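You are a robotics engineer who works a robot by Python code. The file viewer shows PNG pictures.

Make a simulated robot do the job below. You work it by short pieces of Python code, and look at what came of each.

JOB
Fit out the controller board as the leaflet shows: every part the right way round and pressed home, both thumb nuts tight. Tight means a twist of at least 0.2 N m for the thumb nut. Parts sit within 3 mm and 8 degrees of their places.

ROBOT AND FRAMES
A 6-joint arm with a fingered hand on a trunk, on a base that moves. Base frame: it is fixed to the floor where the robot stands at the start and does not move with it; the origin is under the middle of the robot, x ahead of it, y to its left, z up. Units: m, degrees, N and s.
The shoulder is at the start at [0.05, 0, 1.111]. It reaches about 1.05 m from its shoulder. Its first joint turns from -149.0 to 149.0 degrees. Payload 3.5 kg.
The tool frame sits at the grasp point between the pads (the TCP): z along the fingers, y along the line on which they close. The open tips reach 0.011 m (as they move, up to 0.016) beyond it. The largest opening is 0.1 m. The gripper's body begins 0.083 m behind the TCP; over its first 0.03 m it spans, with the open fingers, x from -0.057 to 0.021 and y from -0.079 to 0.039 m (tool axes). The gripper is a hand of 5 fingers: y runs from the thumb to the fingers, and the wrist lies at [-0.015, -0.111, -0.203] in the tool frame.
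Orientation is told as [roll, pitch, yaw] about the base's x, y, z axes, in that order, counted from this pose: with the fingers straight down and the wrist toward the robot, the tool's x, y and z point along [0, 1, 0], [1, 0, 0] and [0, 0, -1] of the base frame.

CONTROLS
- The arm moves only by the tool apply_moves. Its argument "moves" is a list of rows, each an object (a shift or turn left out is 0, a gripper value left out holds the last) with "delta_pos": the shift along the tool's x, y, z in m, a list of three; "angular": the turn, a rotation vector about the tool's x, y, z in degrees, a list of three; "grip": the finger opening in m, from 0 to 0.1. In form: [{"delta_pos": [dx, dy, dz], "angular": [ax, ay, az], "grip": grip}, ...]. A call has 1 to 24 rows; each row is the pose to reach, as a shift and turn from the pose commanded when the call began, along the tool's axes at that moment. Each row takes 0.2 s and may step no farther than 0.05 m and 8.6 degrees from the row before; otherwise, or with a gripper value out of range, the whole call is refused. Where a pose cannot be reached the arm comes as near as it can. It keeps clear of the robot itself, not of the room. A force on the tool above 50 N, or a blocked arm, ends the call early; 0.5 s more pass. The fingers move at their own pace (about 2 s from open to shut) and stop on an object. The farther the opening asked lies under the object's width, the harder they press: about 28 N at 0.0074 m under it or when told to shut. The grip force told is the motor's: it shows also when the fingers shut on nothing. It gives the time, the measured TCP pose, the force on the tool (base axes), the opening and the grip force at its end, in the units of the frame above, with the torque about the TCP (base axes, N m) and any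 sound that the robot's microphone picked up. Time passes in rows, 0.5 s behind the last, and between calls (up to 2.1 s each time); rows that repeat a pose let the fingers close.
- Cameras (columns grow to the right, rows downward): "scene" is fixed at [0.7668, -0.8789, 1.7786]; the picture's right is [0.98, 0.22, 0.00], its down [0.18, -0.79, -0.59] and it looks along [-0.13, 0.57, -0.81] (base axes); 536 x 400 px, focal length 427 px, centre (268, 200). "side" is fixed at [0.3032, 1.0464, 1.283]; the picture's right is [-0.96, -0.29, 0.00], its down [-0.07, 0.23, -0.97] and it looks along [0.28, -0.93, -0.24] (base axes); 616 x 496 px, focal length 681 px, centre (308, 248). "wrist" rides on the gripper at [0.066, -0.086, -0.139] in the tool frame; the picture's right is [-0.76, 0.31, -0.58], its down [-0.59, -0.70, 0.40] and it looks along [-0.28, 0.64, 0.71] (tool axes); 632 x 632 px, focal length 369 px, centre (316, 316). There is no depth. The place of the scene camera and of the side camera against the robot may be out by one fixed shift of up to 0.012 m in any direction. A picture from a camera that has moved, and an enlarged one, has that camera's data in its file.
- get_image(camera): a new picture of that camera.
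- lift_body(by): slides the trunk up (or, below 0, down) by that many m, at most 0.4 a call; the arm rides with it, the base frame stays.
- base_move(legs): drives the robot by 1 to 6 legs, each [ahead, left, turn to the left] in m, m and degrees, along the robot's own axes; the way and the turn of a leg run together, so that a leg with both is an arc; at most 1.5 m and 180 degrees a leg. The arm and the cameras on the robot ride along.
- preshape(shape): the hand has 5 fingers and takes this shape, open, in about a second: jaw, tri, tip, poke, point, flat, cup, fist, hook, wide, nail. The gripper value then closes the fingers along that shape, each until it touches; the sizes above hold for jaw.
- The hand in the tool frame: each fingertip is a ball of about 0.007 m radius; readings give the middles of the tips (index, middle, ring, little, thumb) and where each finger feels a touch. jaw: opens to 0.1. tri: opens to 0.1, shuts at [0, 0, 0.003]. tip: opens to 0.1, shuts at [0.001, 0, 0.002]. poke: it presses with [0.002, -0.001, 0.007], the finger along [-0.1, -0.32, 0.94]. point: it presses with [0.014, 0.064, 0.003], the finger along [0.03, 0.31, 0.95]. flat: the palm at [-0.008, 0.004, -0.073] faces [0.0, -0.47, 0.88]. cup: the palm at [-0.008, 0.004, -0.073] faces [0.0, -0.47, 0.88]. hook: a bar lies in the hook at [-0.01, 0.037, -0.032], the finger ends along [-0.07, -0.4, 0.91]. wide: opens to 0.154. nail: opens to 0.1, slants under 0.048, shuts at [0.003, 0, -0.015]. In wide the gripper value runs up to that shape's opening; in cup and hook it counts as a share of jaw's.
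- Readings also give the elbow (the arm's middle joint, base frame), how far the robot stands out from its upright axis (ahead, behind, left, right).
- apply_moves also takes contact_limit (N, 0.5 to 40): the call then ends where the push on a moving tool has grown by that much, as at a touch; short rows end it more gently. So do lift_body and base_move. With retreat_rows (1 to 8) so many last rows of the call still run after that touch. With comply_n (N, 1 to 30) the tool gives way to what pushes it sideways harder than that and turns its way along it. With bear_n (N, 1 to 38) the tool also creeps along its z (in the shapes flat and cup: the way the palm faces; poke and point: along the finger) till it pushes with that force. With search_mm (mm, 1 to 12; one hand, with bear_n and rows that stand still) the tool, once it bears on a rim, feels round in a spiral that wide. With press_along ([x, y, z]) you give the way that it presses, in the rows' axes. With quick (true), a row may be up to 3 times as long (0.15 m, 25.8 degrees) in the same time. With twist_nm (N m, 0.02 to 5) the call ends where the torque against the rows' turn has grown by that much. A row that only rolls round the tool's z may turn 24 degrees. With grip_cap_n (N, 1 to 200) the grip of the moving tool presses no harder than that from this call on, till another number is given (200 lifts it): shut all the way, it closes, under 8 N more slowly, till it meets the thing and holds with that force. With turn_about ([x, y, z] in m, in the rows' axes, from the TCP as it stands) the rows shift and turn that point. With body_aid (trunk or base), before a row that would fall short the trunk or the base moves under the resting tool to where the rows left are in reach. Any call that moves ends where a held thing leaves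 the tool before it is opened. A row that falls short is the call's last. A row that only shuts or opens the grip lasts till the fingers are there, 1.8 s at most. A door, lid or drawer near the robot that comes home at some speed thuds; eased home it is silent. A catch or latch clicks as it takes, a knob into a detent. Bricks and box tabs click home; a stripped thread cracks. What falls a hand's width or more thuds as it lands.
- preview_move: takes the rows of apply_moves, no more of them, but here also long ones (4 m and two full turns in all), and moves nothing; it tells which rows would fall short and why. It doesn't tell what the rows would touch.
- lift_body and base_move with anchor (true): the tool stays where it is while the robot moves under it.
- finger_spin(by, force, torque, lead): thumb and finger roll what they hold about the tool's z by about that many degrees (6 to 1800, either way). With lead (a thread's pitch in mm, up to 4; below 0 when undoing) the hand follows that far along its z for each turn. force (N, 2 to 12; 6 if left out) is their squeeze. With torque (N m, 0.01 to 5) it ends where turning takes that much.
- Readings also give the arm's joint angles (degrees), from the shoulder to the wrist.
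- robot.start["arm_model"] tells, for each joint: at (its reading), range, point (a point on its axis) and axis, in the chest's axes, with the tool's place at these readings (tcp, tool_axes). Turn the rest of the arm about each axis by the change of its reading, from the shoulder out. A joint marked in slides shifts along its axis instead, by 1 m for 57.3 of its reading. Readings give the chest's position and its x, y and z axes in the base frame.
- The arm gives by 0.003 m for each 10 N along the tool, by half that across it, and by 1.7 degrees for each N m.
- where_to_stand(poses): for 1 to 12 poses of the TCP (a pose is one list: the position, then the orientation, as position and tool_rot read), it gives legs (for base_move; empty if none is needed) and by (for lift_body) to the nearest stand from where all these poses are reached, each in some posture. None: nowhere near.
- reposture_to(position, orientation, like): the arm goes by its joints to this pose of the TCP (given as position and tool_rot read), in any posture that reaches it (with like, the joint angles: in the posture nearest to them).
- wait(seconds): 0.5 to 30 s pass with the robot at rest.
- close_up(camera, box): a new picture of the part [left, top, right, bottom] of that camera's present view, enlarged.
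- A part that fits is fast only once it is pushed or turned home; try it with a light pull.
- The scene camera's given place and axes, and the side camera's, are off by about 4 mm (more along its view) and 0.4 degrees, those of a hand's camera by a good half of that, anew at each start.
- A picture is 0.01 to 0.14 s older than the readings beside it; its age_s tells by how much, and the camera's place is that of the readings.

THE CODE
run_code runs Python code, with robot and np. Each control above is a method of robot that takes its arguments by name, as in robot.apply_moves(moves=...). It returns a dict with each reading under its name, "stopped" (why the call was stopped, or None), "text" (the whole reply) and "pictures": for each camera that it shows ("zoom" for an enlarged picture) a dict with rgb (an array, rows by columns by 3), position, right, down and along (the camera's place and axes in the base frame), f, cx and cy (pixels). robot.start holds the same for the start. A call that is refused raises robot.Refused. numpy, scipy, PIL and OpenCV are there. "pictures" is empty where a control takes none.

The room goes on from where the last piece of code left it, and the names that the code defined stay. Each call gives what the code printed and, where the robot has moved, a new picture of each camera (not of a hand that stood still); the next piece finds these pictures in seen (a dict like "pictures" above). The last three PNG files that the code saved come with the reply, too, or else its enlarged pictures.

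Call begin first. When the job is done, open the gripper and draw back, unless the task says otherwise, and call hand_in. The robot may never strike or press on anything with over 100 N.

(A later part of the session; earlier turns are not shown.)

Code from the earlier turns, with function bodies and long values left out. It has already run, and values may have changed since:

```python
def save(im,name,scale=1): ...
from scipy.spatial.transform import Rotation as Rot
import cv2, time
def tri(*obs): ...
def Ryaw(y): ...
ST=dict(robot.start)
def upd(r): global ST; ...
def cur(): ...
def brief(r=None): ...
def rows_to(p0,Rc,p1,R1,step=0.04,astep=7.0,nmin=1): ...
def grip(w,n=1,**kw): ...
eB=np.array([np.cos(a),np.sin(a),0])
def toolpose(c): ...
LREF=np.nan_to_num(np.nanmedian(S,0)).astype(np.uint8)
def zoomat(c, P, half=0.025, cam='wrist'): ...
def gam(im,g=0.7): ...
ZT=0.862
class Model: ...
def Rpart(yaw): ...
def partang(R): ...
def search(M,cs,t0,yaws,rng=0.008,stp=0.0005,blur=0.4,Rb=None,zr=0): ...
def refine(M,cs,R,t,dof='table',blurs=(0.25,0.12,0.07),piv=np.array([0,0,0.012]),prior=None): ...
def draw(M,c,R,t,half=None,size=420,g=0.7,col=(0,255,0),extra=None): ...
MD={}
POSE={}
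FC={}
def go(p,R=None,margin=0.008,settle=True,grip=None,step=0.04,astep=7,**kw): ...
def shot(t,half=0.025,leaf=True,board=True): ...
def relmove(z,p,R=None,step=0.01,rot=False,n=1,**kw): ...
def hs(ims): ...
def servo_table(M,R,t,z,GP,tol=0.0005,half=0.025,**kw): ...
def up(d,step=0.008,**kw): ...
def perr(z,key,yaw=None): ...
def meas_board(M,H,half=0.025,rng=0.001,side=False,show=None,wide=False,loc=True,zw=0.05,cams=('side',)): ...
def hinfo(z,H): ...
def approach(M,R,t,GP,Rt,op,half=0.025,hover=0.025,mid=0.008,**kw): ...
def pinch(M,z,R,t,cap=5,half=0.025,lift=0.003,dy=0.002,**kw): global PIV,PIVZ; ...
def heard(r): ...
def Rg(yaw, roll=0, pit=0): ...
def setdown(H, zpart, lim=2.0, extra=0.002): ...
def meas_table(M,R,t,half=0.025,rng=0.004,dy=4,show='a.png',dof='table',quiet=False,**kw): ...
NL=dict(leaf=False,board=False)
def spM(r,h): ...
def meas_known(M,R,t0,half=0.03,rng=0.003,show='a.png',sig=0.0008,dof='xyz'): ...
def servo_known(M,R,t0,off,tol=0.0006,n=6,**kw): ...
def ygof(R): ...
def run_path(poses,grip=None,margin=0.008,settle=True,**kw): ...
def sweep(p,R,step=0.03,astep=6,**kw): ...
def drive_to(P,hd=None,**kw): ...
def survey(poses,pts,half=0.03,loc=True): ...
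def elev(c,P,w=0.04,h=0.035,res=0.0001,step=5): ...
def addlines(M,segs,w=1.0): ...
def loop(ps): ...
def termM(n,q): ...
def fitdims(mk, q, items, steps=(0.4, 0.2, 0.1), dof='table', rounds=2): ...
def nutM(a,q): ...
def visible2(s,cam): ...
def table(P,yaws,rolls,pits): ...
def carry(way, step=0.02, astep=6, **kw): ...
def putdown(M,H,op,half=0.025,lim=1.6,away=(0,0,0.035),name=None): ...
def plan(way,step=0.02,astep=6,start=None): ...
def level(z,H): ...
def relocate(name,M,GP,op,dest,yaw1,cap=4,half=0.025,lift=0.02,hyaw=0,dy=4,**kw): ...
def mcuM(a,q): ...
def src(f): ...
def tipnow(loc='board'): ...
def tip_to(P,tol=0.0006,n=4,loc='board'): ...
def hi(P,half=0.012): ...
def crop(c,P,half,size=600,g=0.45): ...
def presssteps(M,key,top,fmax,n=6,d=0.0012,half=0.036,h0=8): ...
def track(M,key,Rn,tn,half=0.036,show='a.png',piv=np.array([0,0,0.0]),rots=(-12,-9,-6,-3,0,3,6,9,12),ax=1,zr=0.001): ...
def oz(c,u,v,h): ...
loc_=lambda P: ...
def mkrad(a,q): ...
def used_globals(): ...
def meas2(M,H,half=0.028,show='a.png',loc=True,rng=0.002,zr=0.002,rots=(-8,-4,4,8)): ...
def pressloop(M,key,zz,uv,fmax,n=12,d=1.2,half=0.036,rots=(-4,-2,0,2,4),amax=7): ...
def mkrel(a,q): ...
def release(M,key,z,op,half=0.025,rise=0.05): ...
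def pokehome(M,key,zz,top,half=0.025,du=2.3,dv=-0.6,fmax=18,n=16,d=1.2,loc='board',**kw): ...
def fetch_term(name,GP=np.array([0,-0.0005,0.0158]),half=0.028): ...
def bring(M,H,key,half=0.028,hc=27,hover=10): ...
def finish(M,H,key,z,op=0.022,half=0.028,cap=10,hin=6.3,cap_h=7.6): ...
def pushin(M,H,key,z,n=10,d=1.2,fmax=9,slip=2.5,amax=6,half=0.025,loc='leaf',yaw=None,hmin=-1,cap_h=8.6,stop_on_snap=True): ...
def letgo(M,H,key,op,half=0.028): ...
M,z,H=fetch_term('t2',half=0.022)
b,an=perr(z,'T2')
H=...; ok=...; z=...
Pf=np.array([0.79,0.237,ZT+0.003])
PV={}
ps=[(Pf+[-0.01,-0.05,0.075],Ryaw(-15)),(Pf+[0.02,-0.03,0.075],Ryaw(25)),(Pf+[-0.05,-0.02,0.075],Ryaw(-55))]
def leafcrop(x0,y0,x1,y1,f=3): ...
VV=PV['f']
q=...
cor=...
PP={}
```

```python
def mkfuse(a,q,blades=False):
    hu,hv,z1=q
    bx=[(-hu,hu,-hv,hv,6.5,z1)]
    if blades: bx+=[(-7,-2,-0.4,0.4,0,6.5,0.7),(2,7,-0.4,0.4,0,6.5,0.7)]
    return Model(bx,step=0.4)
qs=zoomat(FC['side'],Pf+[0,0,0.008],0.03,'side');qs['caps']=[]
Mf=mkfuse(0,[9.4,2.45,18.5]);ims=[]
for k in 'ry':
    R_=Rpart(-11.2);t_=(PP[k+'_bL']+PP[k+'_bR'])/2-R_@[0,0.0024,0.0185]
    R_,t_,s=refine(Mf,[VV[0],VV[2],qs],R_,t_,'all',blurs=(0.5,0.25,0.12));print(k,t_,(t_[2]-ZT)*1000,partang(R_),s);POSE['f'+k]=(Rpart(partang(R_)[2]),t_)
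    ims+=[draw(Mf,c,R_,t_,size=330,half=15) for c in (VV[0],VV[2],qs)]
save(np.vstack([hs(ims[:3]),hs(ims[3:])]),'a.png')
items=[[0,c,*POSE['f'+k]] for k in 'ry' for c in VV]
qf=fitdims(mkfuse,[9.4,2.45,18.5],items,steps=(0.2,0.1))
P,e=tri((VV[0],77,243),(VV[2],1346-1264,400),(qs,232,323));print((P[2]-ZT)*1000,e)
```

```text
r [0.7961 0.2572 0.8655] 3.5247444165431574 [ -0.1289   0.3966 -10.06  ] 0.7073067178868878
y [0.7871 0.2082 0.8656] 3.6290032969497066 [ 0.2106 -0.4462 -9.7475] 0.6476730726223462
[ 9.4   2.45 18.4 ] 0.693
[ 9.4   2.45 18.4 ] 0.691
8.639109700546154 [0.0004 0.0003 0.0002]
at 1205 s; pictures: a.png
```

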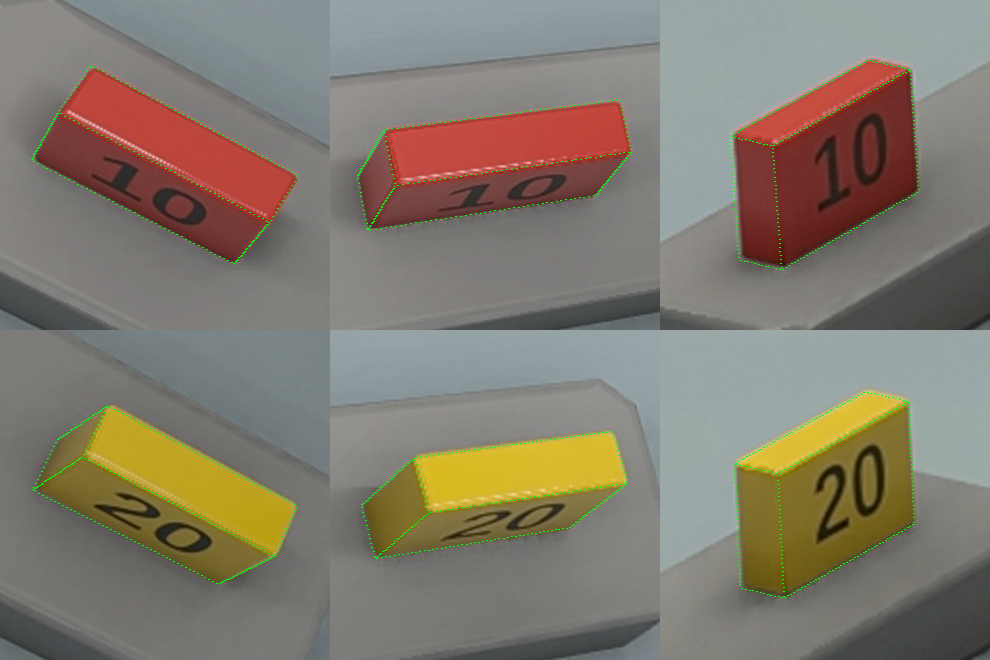

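```python
MD['fuse0']=mkfuse(0,qf);MD['fuse']=mkfuse(0,qf,True)
M=MD['fuse0'];R,t=POSE['fr'];yaw=partang(R)[2]
sweep(t+[0,0,0.07],Ryaw(yaw))
GPf=np.array([0,-0.0005,0.0184])
z,R,t=approach(M,R,t,GPf,Ryaw(yaw),0.016,half=0.02,quiet=True,**NL)
print(t,partang(R),z['score'],ST['fingertips'],ST.get('touch'));brief()
q=zoomat(FC['side'],t+[0,0,0.012],0.02,'side')
p,Rt=toolpose(z)
save(hs([draw(M,z,R,t,size=500,half=22),draw(M,dict(q,caps=[]),*POSE['fr'],size=500,half=22,extra=np.array([p+Rt@np.array(ST['fingertips'][i]) for i in (0,4)]))]),'a.png')
```

```text
servo rest [-0.25 -1.11 -0.35]
servo rest [-0.43  0.19 -0.35]
[0.7959 0.2567 0.8655] [  0.       0.     -10.0097] 0.5927572547853545 [[0.0017, 0.015, 0.0029], [-0.0096, -0.0118, -0.0319], [-0.0236, -0.0163, -0.0411], [-0.0327, -0.0159, -0.0488], [0.0002, -0.0159, 0.0034]] None
t 1212.3 p [0.7946, 0.2576, 0.8848] rot [0.0, 0.4, -10.0] F [1.3, 0.0, -0.3] T [0.01, -0.01, 0.02] w 0.0211 gf 0.1 stop None
at 1212 s; pictures: scene, wrist, side, a.png
```

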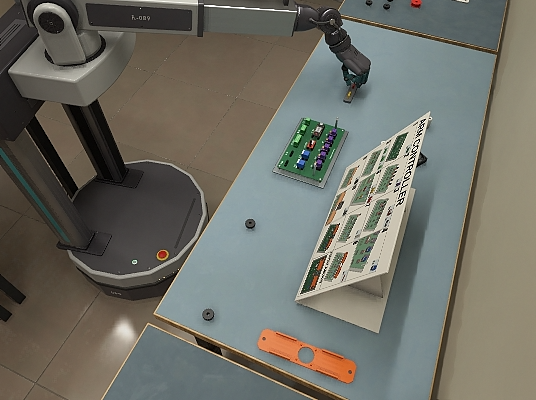

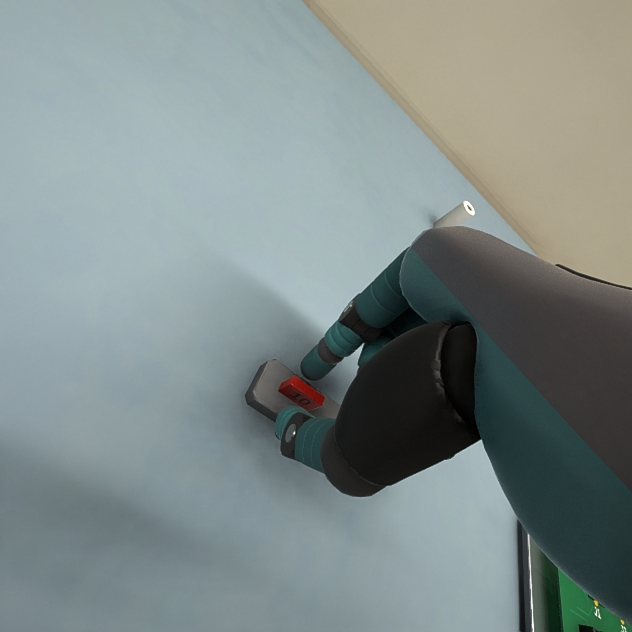

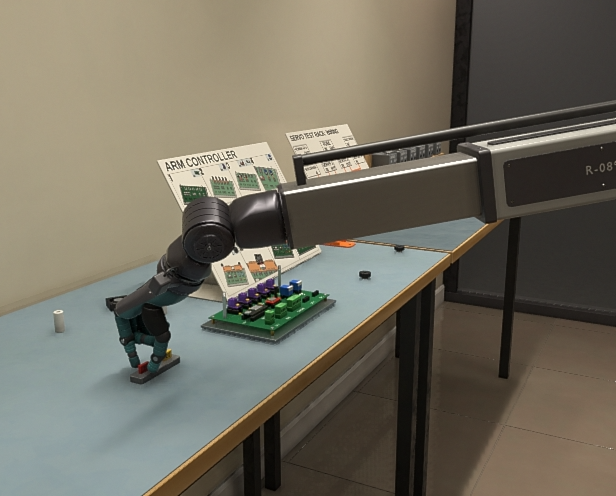

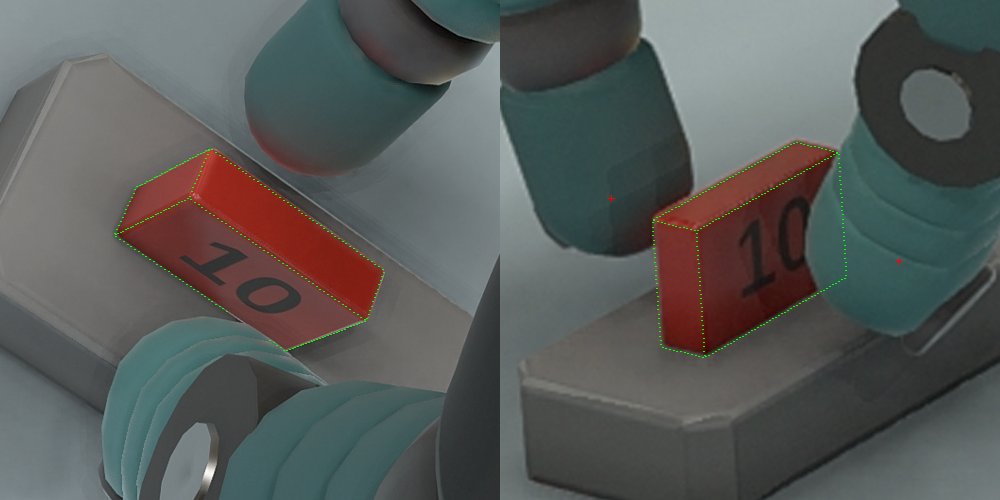

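```python
z,H=pinch(M,z,R,t,cap=4.5,half=0.02,dy=0.0,lift=0)
print(ST['fingertips'],ST.get('mean force'),ST['wrist_force'])
z,H=meas2(M,H,half=0.02,loc=False,rng=0.0015,zr=0.001);hinfo(z,H)
print([(H[0].T@(np.array(x)-H[1])*1000).round(1) for x in ST['touch'] if x])
```

```text
hold [-0.86  0.59 18.01] ang [ -1.36   8.13 -10.87] score 0.602 w 0.01 gf 0.1 touch []
[[0.0005, 0.0143, 0.0026], [-0.0089, -0.0111, -0.0316], [-0.0236, -0.0163, -0.0411], [-0.0327, -0.0159, -0.0488], [0.0009, -0.0085, 0.0039]] [0.18, -0.2, -0.07] [0.3, -0.3, 0.6]
hold [-0.57  1.08 17.76] ang [ -1.03   0.31 -12.19] score 0.588 w 0.01 gf 0.1 touch []
Traceback (most recent call last):
  File "code175", line 4, in <module>
    print([(H[0].T@(np.array(x)-H[1])*1000).round(1) for x in ST['touch'] if x])
                                                              ~~^^^^^^^^^
KeyError: 'touch'
at 1216 s; pictures: scene, wrist, side, a.png
```

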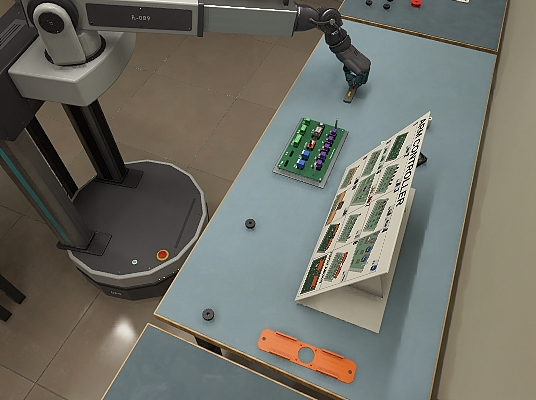

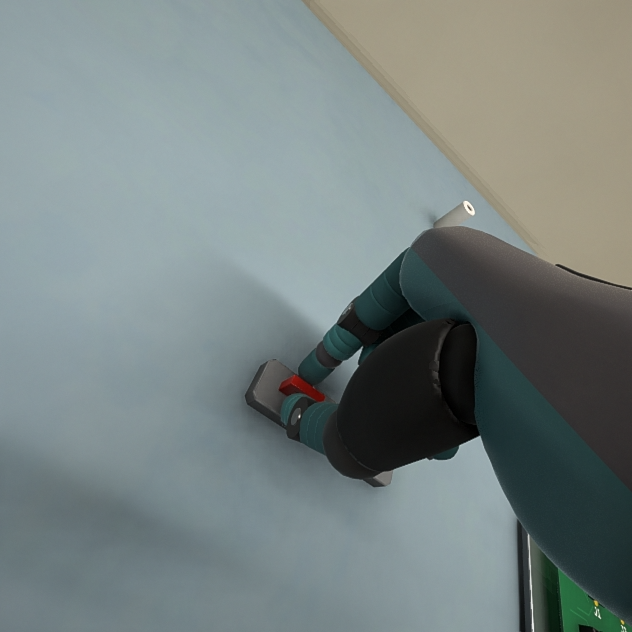

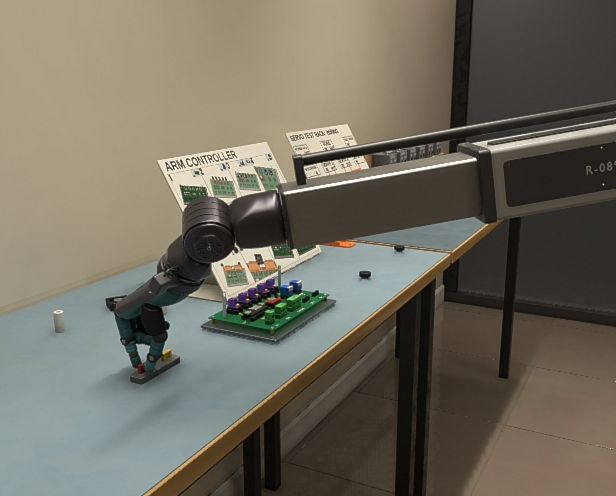

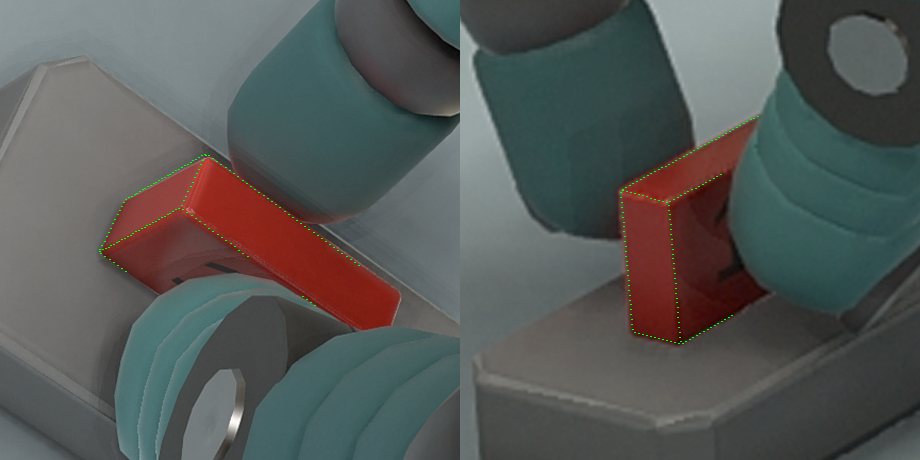

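```python
r=grip(0.0,3,grip_cap_n=4.5);print(r['text'])
z,H=meas2(M,H,half=0.02,loc=False,rng=0.0015,zr=0.001);hinfo(z,H)
print([(H[0].T@(np.array(x)-H[1])*1000).round(1) for x in ST.get('touch',[]) if x])
```

```text
time_s: 1216.8
position: [0.7946, 0.2576, 0.8848]
tool_rot: [0.0, 0.4, -10.0]
wrist_force: [0.3, 0.8, -0.1]
mean force: [0.0, 0.22, 0.0]
ft_torque: [0.02, 0.01, 0.01]
width: 0.0153
grasp_force: 0.1
shape: tip
fingertips: [[0.0012, 0.0185, 0.0038], [-0.0094, -0.0127, -0.0321], [-0.0236, -0.0163, -0.0411], [-0.0327, -0.0159, -0.0488], [0.0011, -0.0088, 0.0024]]
joint angles: [-21.1, 80.8, 0.0, 13.2, -23.8, -51.1, 42.0]
elbow: [0.5959, 0.2257, 1.1023]
joints allow a turn about the tool's z of: [60.0, -100.0]
trunk travel left (down, up): [-0.696, 0.014]
robot x, y, heading: [-0.018, 0.0007, 0.7]
stands out: [0.857, 0.323, 0.352, 0.31]
chest position: [-0.0169, 0.0008, 1.2013]
chest axes: [[0.9999, 0.0117, 0.0004], [-0.0117, 0.9999, -0.0012], [-0.0004, 0.0012, 1.0]]
hold [-0.24  0.68 17.95] ang [ 2.4  14.27 -7.88] score 0.51 w 0.0153 gf 0.1 touch []
[]
at 1217 s; pictures: scene, wrist, side, a.png
```

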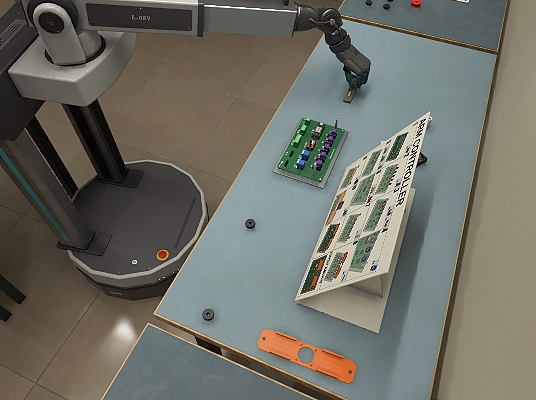

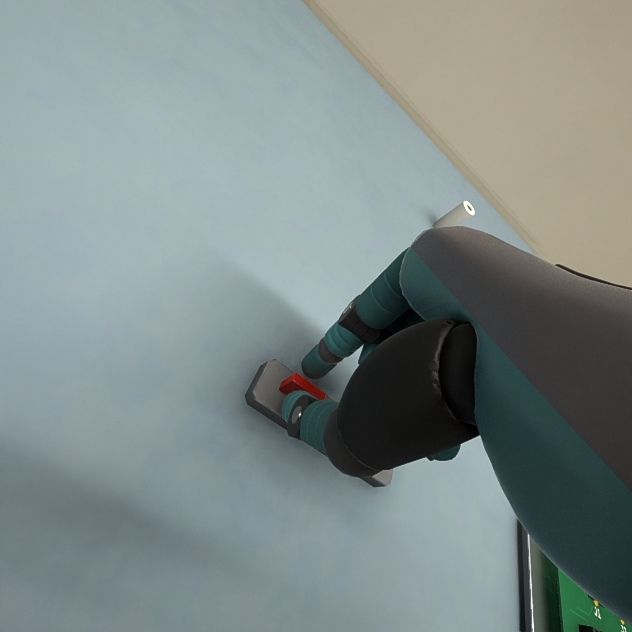

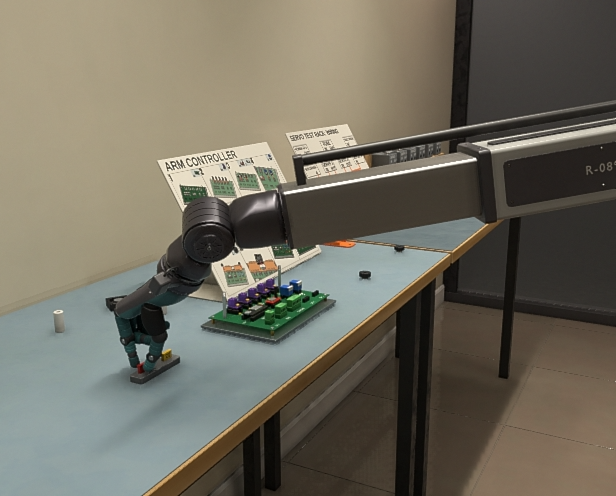

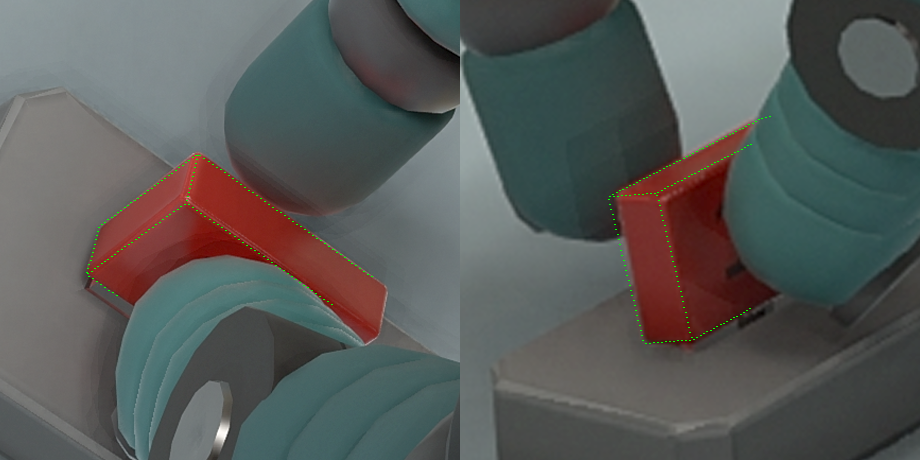

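```python
r=grip(0.022,2);print(r['width'],r['fingertips'][0],r['fingertips'][4],r.get('touch'))
r=up(0.03,0.006,contact_limit=3);print(r['stopped'])
def fit2(M,R,t,half=0.02,rots=(-12,-8,-4,0,4,8,12),ax=0,show='a.png',**kw):
    z=shot(t,half,**kw);q=zoomat(FC['side'],t+[0,0,0.012],0.02,'side');q['caps']=z['caps'];cs=[z,q];bs=[]
    for a in rots:
        R_=R@Rot.from_rotvec(np.eye(3)[ax]*a,degrees=True).as_matrix();bs.append(search(M,cs,t,[0],0.002,Rb=lambda y:R_,zr=0.001)[0])
    bs.sort(key=lambda b:-b[0])
    Rn,tn,s=max([refine(M,cs,b[2],b[3],'all') for b in bs[:3]],key=lambda q:q[2]);print(tn,partang(Rn).round(1),round(s,3))
    if show: save(hs([draw(M,q,Rn,tn,size=460,half=half*900) for q in cs]),show)
    return z,Rn,tn
z,Rn,tn=fit2(M,*POSE['fr'],**NL)
for i in range(4):
    r=grip(0.0,1,grip_cap_n=4.5);print(r['time_s'],r['width'],r['grasp_force'],r['fingertips'][0],r['fingertips'][4],r.get('touch'))
r=grip(0.016,2);print(r['time_s'],r['width'],r['grasp_force'],r['fingertips'][0],r['fingertips'][4],r.get('touch'))
```

```text
0.0204 [0.0005, 0.017, 0.004] [0.0006, -0.0183, 0.0038] None
None
[0.7965 0.2567 0.8655] [ 0.1  0.4 -9. ] 0.599
1222.8 0.0028 0.1 [0.0024, 0.0082, 0.0016] [0.0004, -0.0081, 0.0037] None
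1223.5 0.0001 4.6 [0.0021, 0.0048, 0.0013] [0.0005, -0.0066, 0.0035] None
1224.2 0.0001 4.3 [0.0024, 0.0056, 0.0008] [0.0011, -0.0045, 0.003] None
1224.8 0.0001 4.3 [0.0024, 0.0056, 0.0008] [0.0011, -0.0045, 0.003] None
1226.0 0.0218 0.1 [0.0009, 0.0153, 0.0029] [-0.0002, -0.0158, 0.0027] None
at 1226 s; pictures: scene, wrist, side, a.png
```

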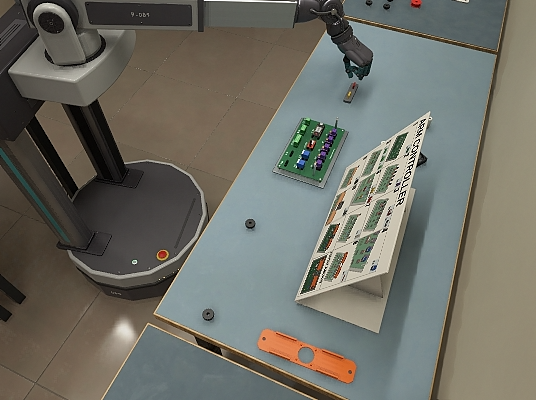

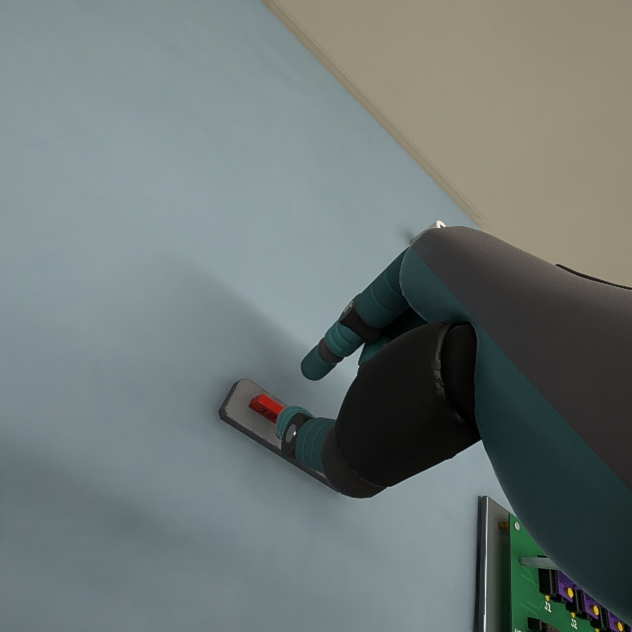

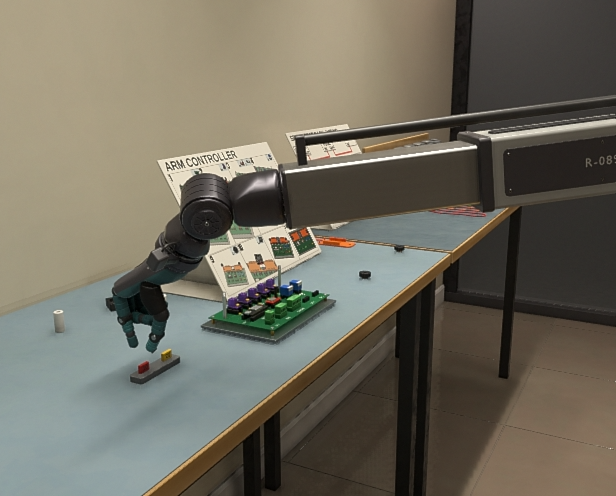

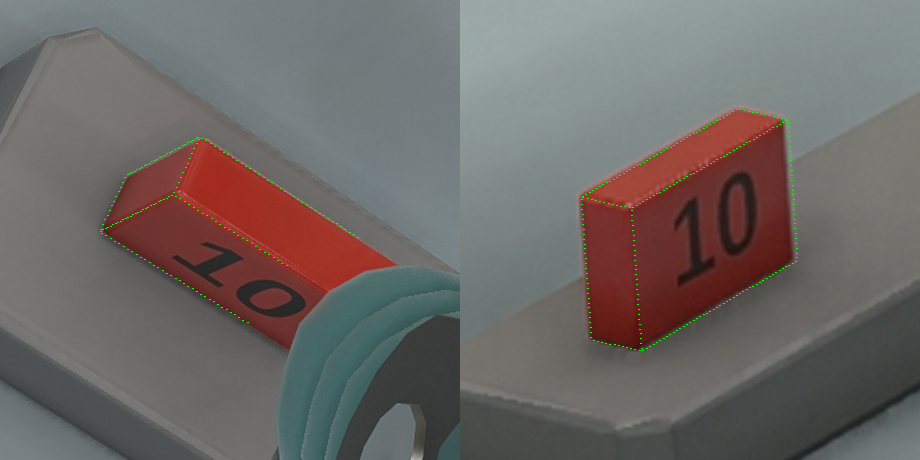

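```python
R,t=Rpart(partang(Rn)[2]),np.array([tn[0],tn[1],POSE['fr'][1][2]])
grip(0.012,2);print(ST['fingertips'][0],ST['fingertips'][4])
z,R,t=meas_table(M,R,t,half=0.02,dy=2,**NL)
z,R,t=servo_table(M,R,t,z,GPf+[0,0,0.009],tol=0.0008,half=0.02,quiet=True,**NL)
z,R,t=servo_table(M,R,t,z,GPf+[0,0,0.0003],tol=0.0005,half=0.02,quiet=True,**NL)
print(ST['fingertips'][0],ST['fingertips'][4],ST.get('touch'),partang(R),z['score'])
r=grip(0.008,2);print(r['time_s'],r['width'],r['grasp_force'],r['fingertips'][0],r['fingertips'][4],r.get('touch'))
z,Rn,tn=fit2(M,R,t,**NL);p,Rt=toolpose(z);print(Rt.T@(tn-p)*1000)
```

```text
[0.0007, 0.0127, 0.0034] [0.0001, -0.0143, 0.0033]
table fit [0.7965 0.2569 0.8655] yaw -10.27 score 0.569 n 0 corr [0. 0. 0.]
servo rest [-0.36 -0.15 -0.45]
servo rest [0.46 0.13 0.41]
[0.0007, 0.0127, 0.0034] [0.0001, -0.0143, 0.0033] None [ 0.     0.    -9.661] 0.5551953152432383
1234.4 0.0081 0.0 [0.0012, 0.0108, 0.0038] [-0.0001, -0.0119, 0.0034] None
[0.796  0.2569 0.8659] [-0.8  0.3 -9.6] 0.563
[ 0.7969  0.1172 18.6784]
at 1234 s; pictures: scene, wrist, side, a.png
```

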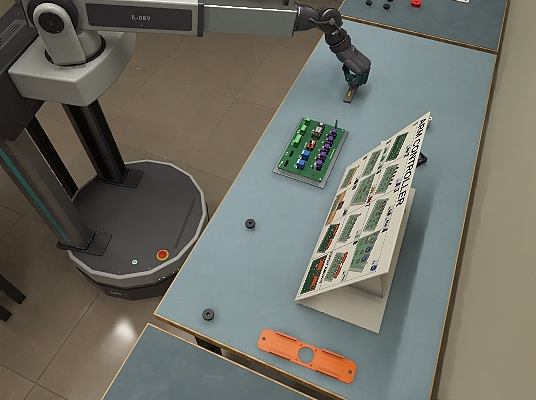

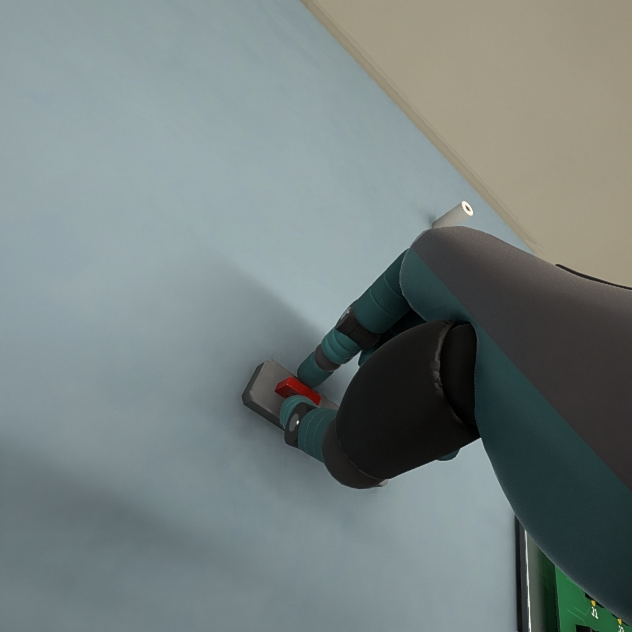

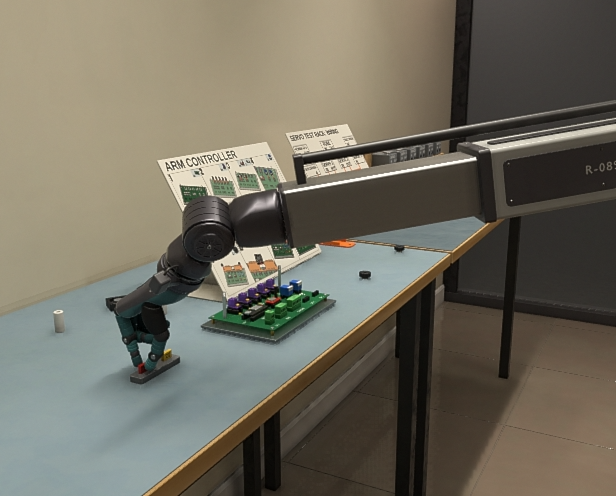

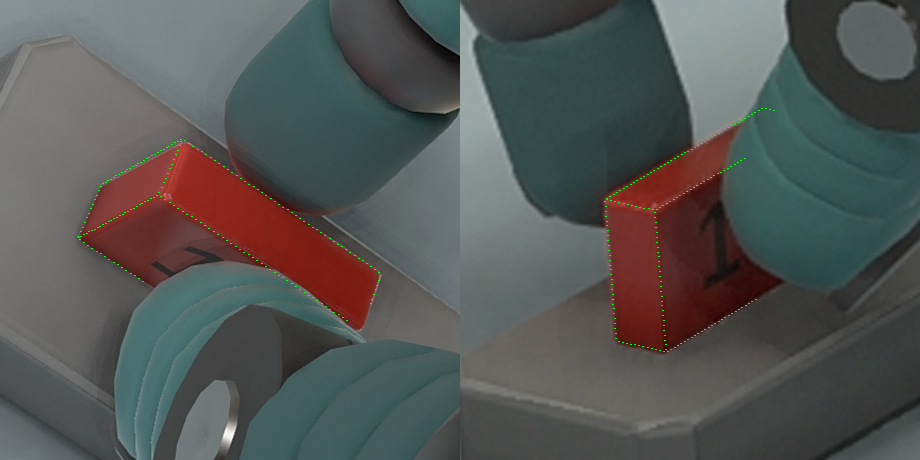

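```python
r=relmove(z,p+[0,0,-0.0007]+Rt@[0,0.0004,0],n=2);print(r.get('mean force'),r.get('touch'))
z,Rn,tn=fit2(M,R,t,show=None,rots=(0,),**NL);p,Rt=toolpose(z);print(Rt.T@(tn-p)*1000)
H=(Rt.T@Rn,Rt.T@(tn-p));PIV=Rn.T@(p+Rt@[0,0,0.003]-tn);PIVZ=0.003
r=grip(0.002,2,grip_cap_n=4.5);print(r['time_s'],r['width'],r['grasp_force'],r['fingertips'][0],r['fingertips'][4],r.get('touch'))
z,H=meas2(M,H,half=0.02,loc=False,rng=0.0015,zr=0.001);hinfo(z,H)
```

```text
[0.37, 0.42, -0.03] None
[0.7978 0.2571 0.865 ] [ 3.3 -0.6 -6.6] 0.506
[ 0.9068  0.2465 18.5749]
1236.1 0.004 4.9 [0.0006, 0.0115, 0.0019] [0.0005, -0.0069, 0.0024] [[0.001, 0.0046, 0.0014], None, None, None, [0.0006, -0.0004, 0.0029]]
hold [ 1.29 -1.22 17.43] ang [ 3.07 12.95 -5.29] score 0.389 w 0.004 gf 4.9 touch [[0.001, 0.0046, 0.0014], [0.0006, -0.0004, 0.0029]]
at 1236 s; pictures: scene, wrist, side, a.png
```

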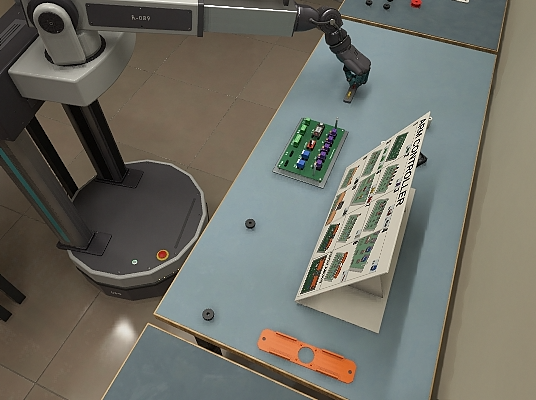

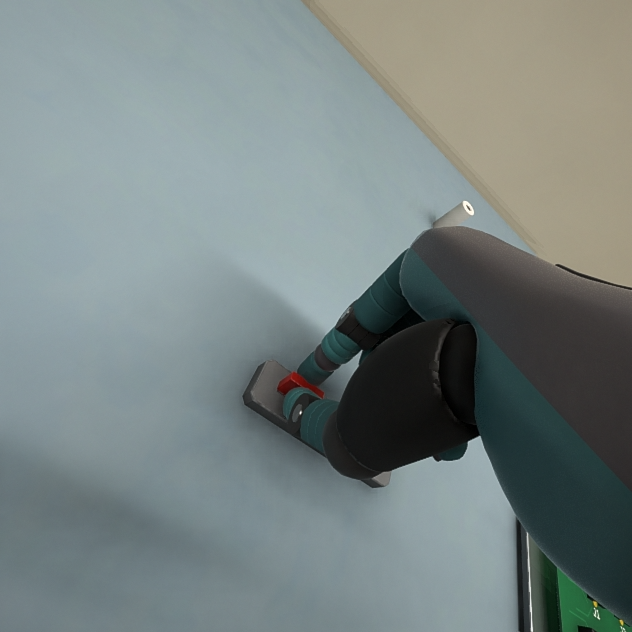

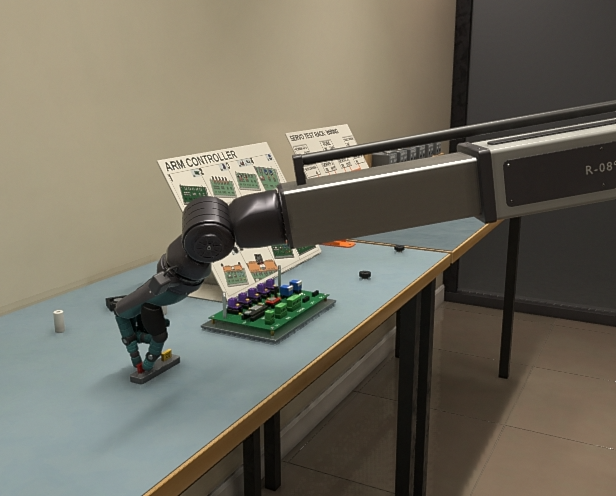

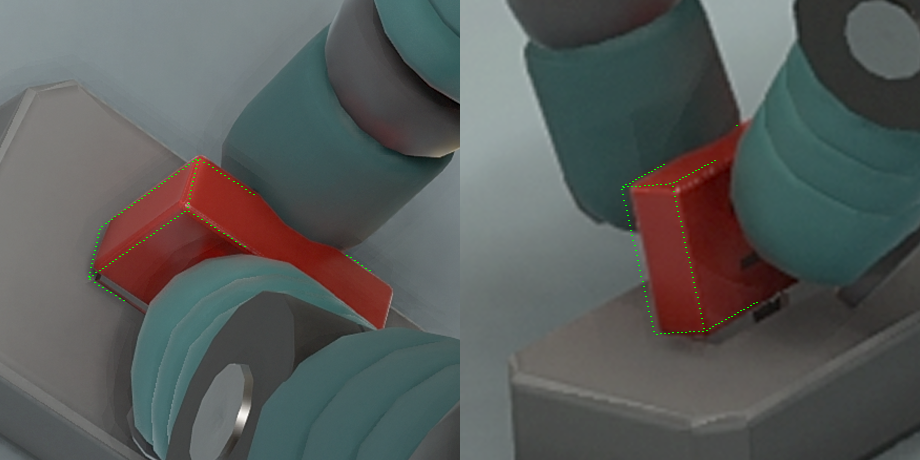

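```python
r=grip(0.014,2);print(r['fingertips'][0],r['fingertips'][4],r.get('touch'))
up(0.006,0.003)
R,t=Rpart(-10),np.array([t[0],t[1],POSE['fr'][1][2]])
go(cur()[0],Rg(-10,0,6),astep=3)
GPf=np.array([0,-0.0016,0.0173])
z,R,t=meas_table(M,R,t,half=0.02,dy=2,**NL)
z,R,t=servo_table(M,R,t,z,GPf,tol=0.0005,half=0.02,quiet=True,**NL)
z,Rn,tn=fit2(M,R,t,rots=(0,),**NL);p,Rt=toolpose(z);print(R.T@(p-tn)*1000,ST.get('touch'))
for i in (0,4): print(R.T@(p+Rt@np.array(ST['fingertips'][i])-tn)*1000)
```

```text
[0.0012, 0.0145, 0.0027] [-0.0004, -0.0142, 0.0021] None
table fit [0.7972 0.2583 0.8655] yaw -10.14 score 0.583 n 0 corr [0. 0. 0.]
servo rest [-0.1  -0.48 -0.23]
[0.7976 0.2569 0.8653] [-0.3 -0.2 -9.5] 0.576
[-0.3278 -1.2297 17.2168] None
[-1.5188 12.9339 13.0996]
[  0.0979 -15.5666  16.5222]
at 1246 s; pictures: scene, wrist, side, a.png
```

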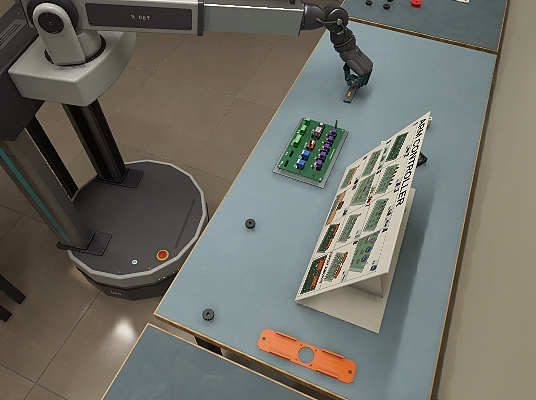

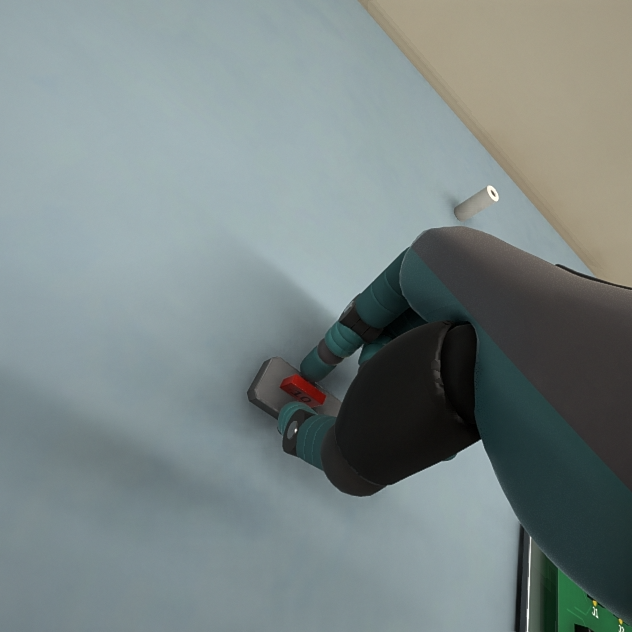

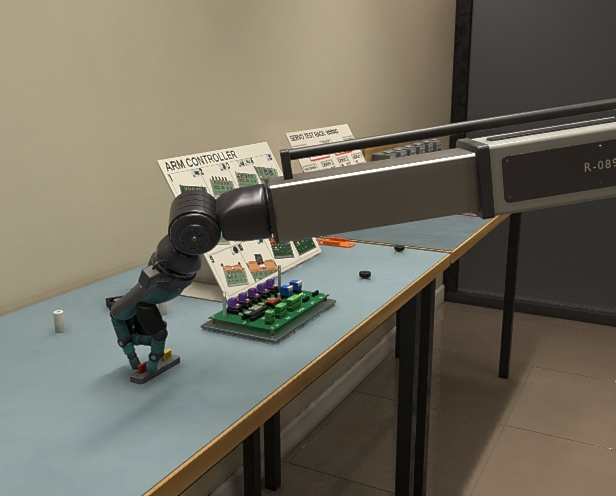

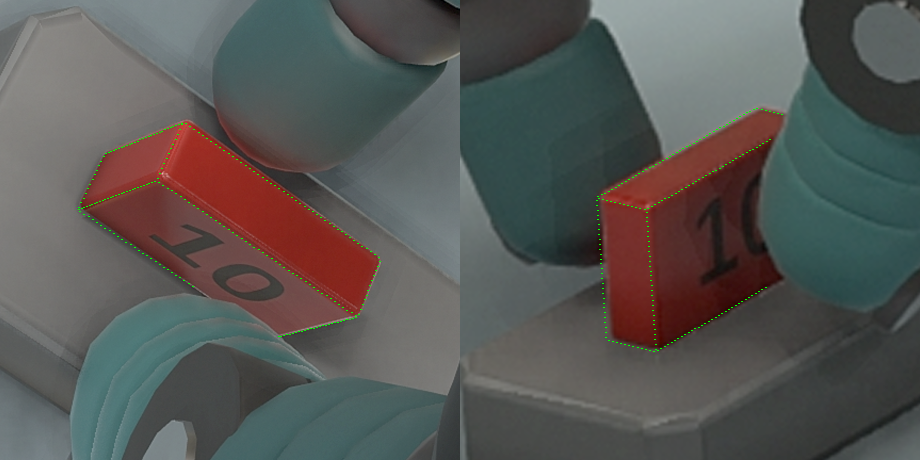

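```python
r=relmove(z,p+[0,0,0.0007],n=2)
r=grip(0.008,2);print(r['time_s'],r['width'],r['grasp_force'],r['fingertips'][0],r['fingertips'][4],r.get('touch'))
z,Rn,tn=fit2(M,R,t,show=None,rots=(-4,0,4),**NL);p,Rt=toolpose(z);print(R.T@(p-tn)*1000)
H=(Rt.T@Rn,Rt.T@(tn-p));PIV=Rn.T@(p+Rt@[0,0.0015,0.003]-tn);PIV[1]=0;PIVZ=0.003
r=grip(0.002,2,grip_cap_n=4.5);print(r['time_s'],r['width'],r['grasp_force'],r['fingertips'][0],r['fingertips'][4],r.get('touch'))
z,H=meas2(M,H,half=0.02,loc=False,rng=0.0015,zr=0.001);hinfo(z,H)
print([(H[0].T@(np.array(x)-H[1])*1000).round(1) for x in ST.get('touch',[]) if x])
```

```text
1252.5 0.0169 4.6 [0.002, 0.0111, 0.0021] [0.0007, -0.0072, 0.0008] [[0.0028, 0.0051, 0.0015], None, None, None, [0.0001, 0.0004, 0.0018]]
[0.7953 0.259  0.8671] [-0.1  7.2 -9.1] 0.536
[ 1.0866  1.0171 14.2577]
1253.3 0.0169 4.5 [0.002, 0.0111, 0.0021] [0.0007, -0.0072, 0.0008] [[0.0029, 0.005, 0.0023], None, None, None, [0.0008, 0.0006, 0.0015]]
hold [ 1.31 -0.17 14.11] ang [ 0.57  8.98 -8.16] score 0.537 w 0.0169 gf 4.5 touch [[0.0029, 0.005, 0.0023], [0.0008, 0.0006, 0.0015]]
[array([-1.6,  4.5, 12.1]), array([ 0.4,  0. , 12.6])]
at 1253 s; pictures: scene, wrist, side, a.png
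```

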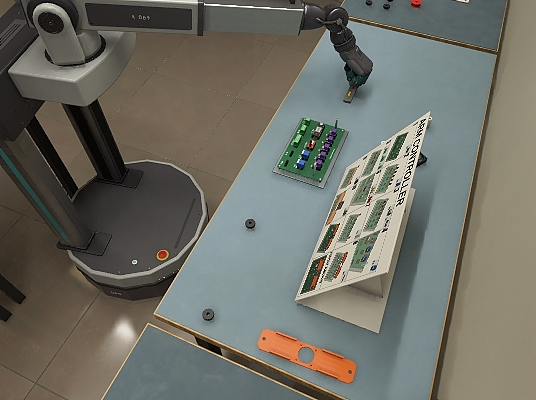

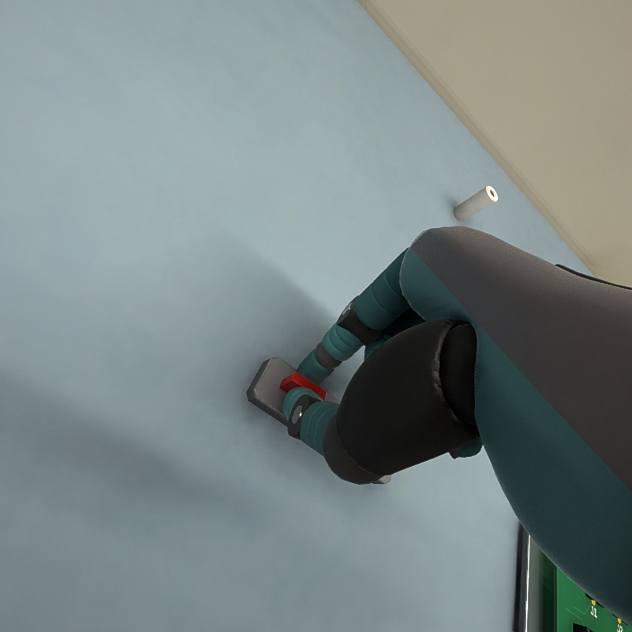

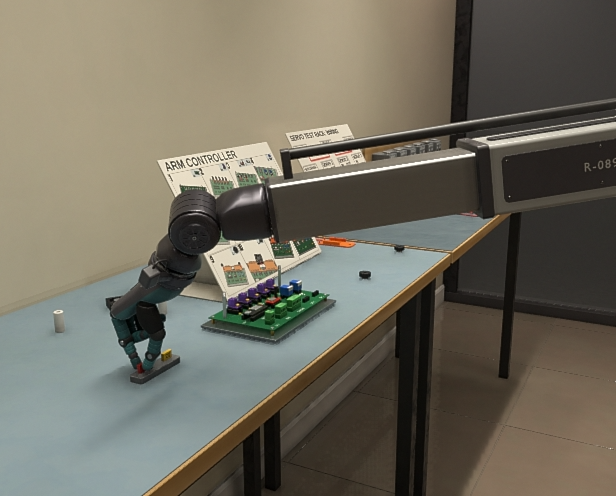

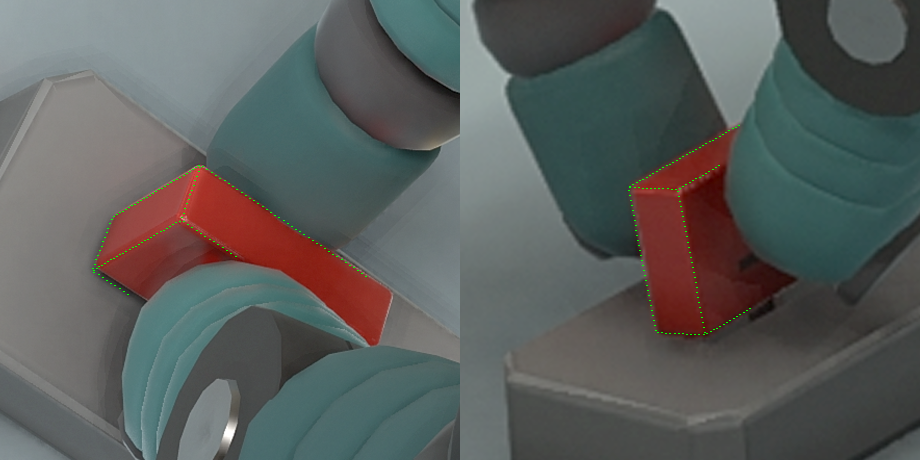

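```python
p,Rt=cur();rows=rows_to(p,Rt,p+[0,0,0.002]-eB*0.0012,Rt,0.001)
r=upd(robot.apply_moves(moves=rows+[rows[-1]]*2,contact_limit=3));print(r['stopped'],r.get('mean force'))
r=up(0.011,0.002,contact_limit=3);print(r['stopped'],r['wrist_force'],r.get('touch'),heard(r))
H=(H[0],H[1]+[-0.0005,0.0012,0.0015])
z,H=meas2(MD['fuse'],H,half=0.02,loc=False,rng=0.002,zr=0.002,rots=(-12,-8,-4,4,8,12));hinfo(z,H)
print([(H[0].T@(np.array(x)-H[1])*1000).round(1) for x in ST.get('touch',[]) if x])
save(hs([crop(q,z['part'][1]+[0,0,0.008],16,500,0.7) for q in [z]+z['cs']]),'b.png')
```

```text
None [0.12, -0.42, 0.32]
None [-0.6, -0.7, 0.4] [[0.0014, 0.0043, 0.0025], None, None, None, [0.001, 0.0002, 0.0022]] 
hold [ 0.3   1.19 16.73] ang [-0.41  9.98 -9.13] score 0.53 w 0.0068 gf 5.0 touch [[0.0014, 0.0043, 0.0025], [0.001, 0.0002, 0.0022]]
[array([-1. ,  2. , 14.4]), array([-0.7, -2.1, 14.4])]
at 1256 s; pictures: scene, wrist, side, a.png, b.png
```

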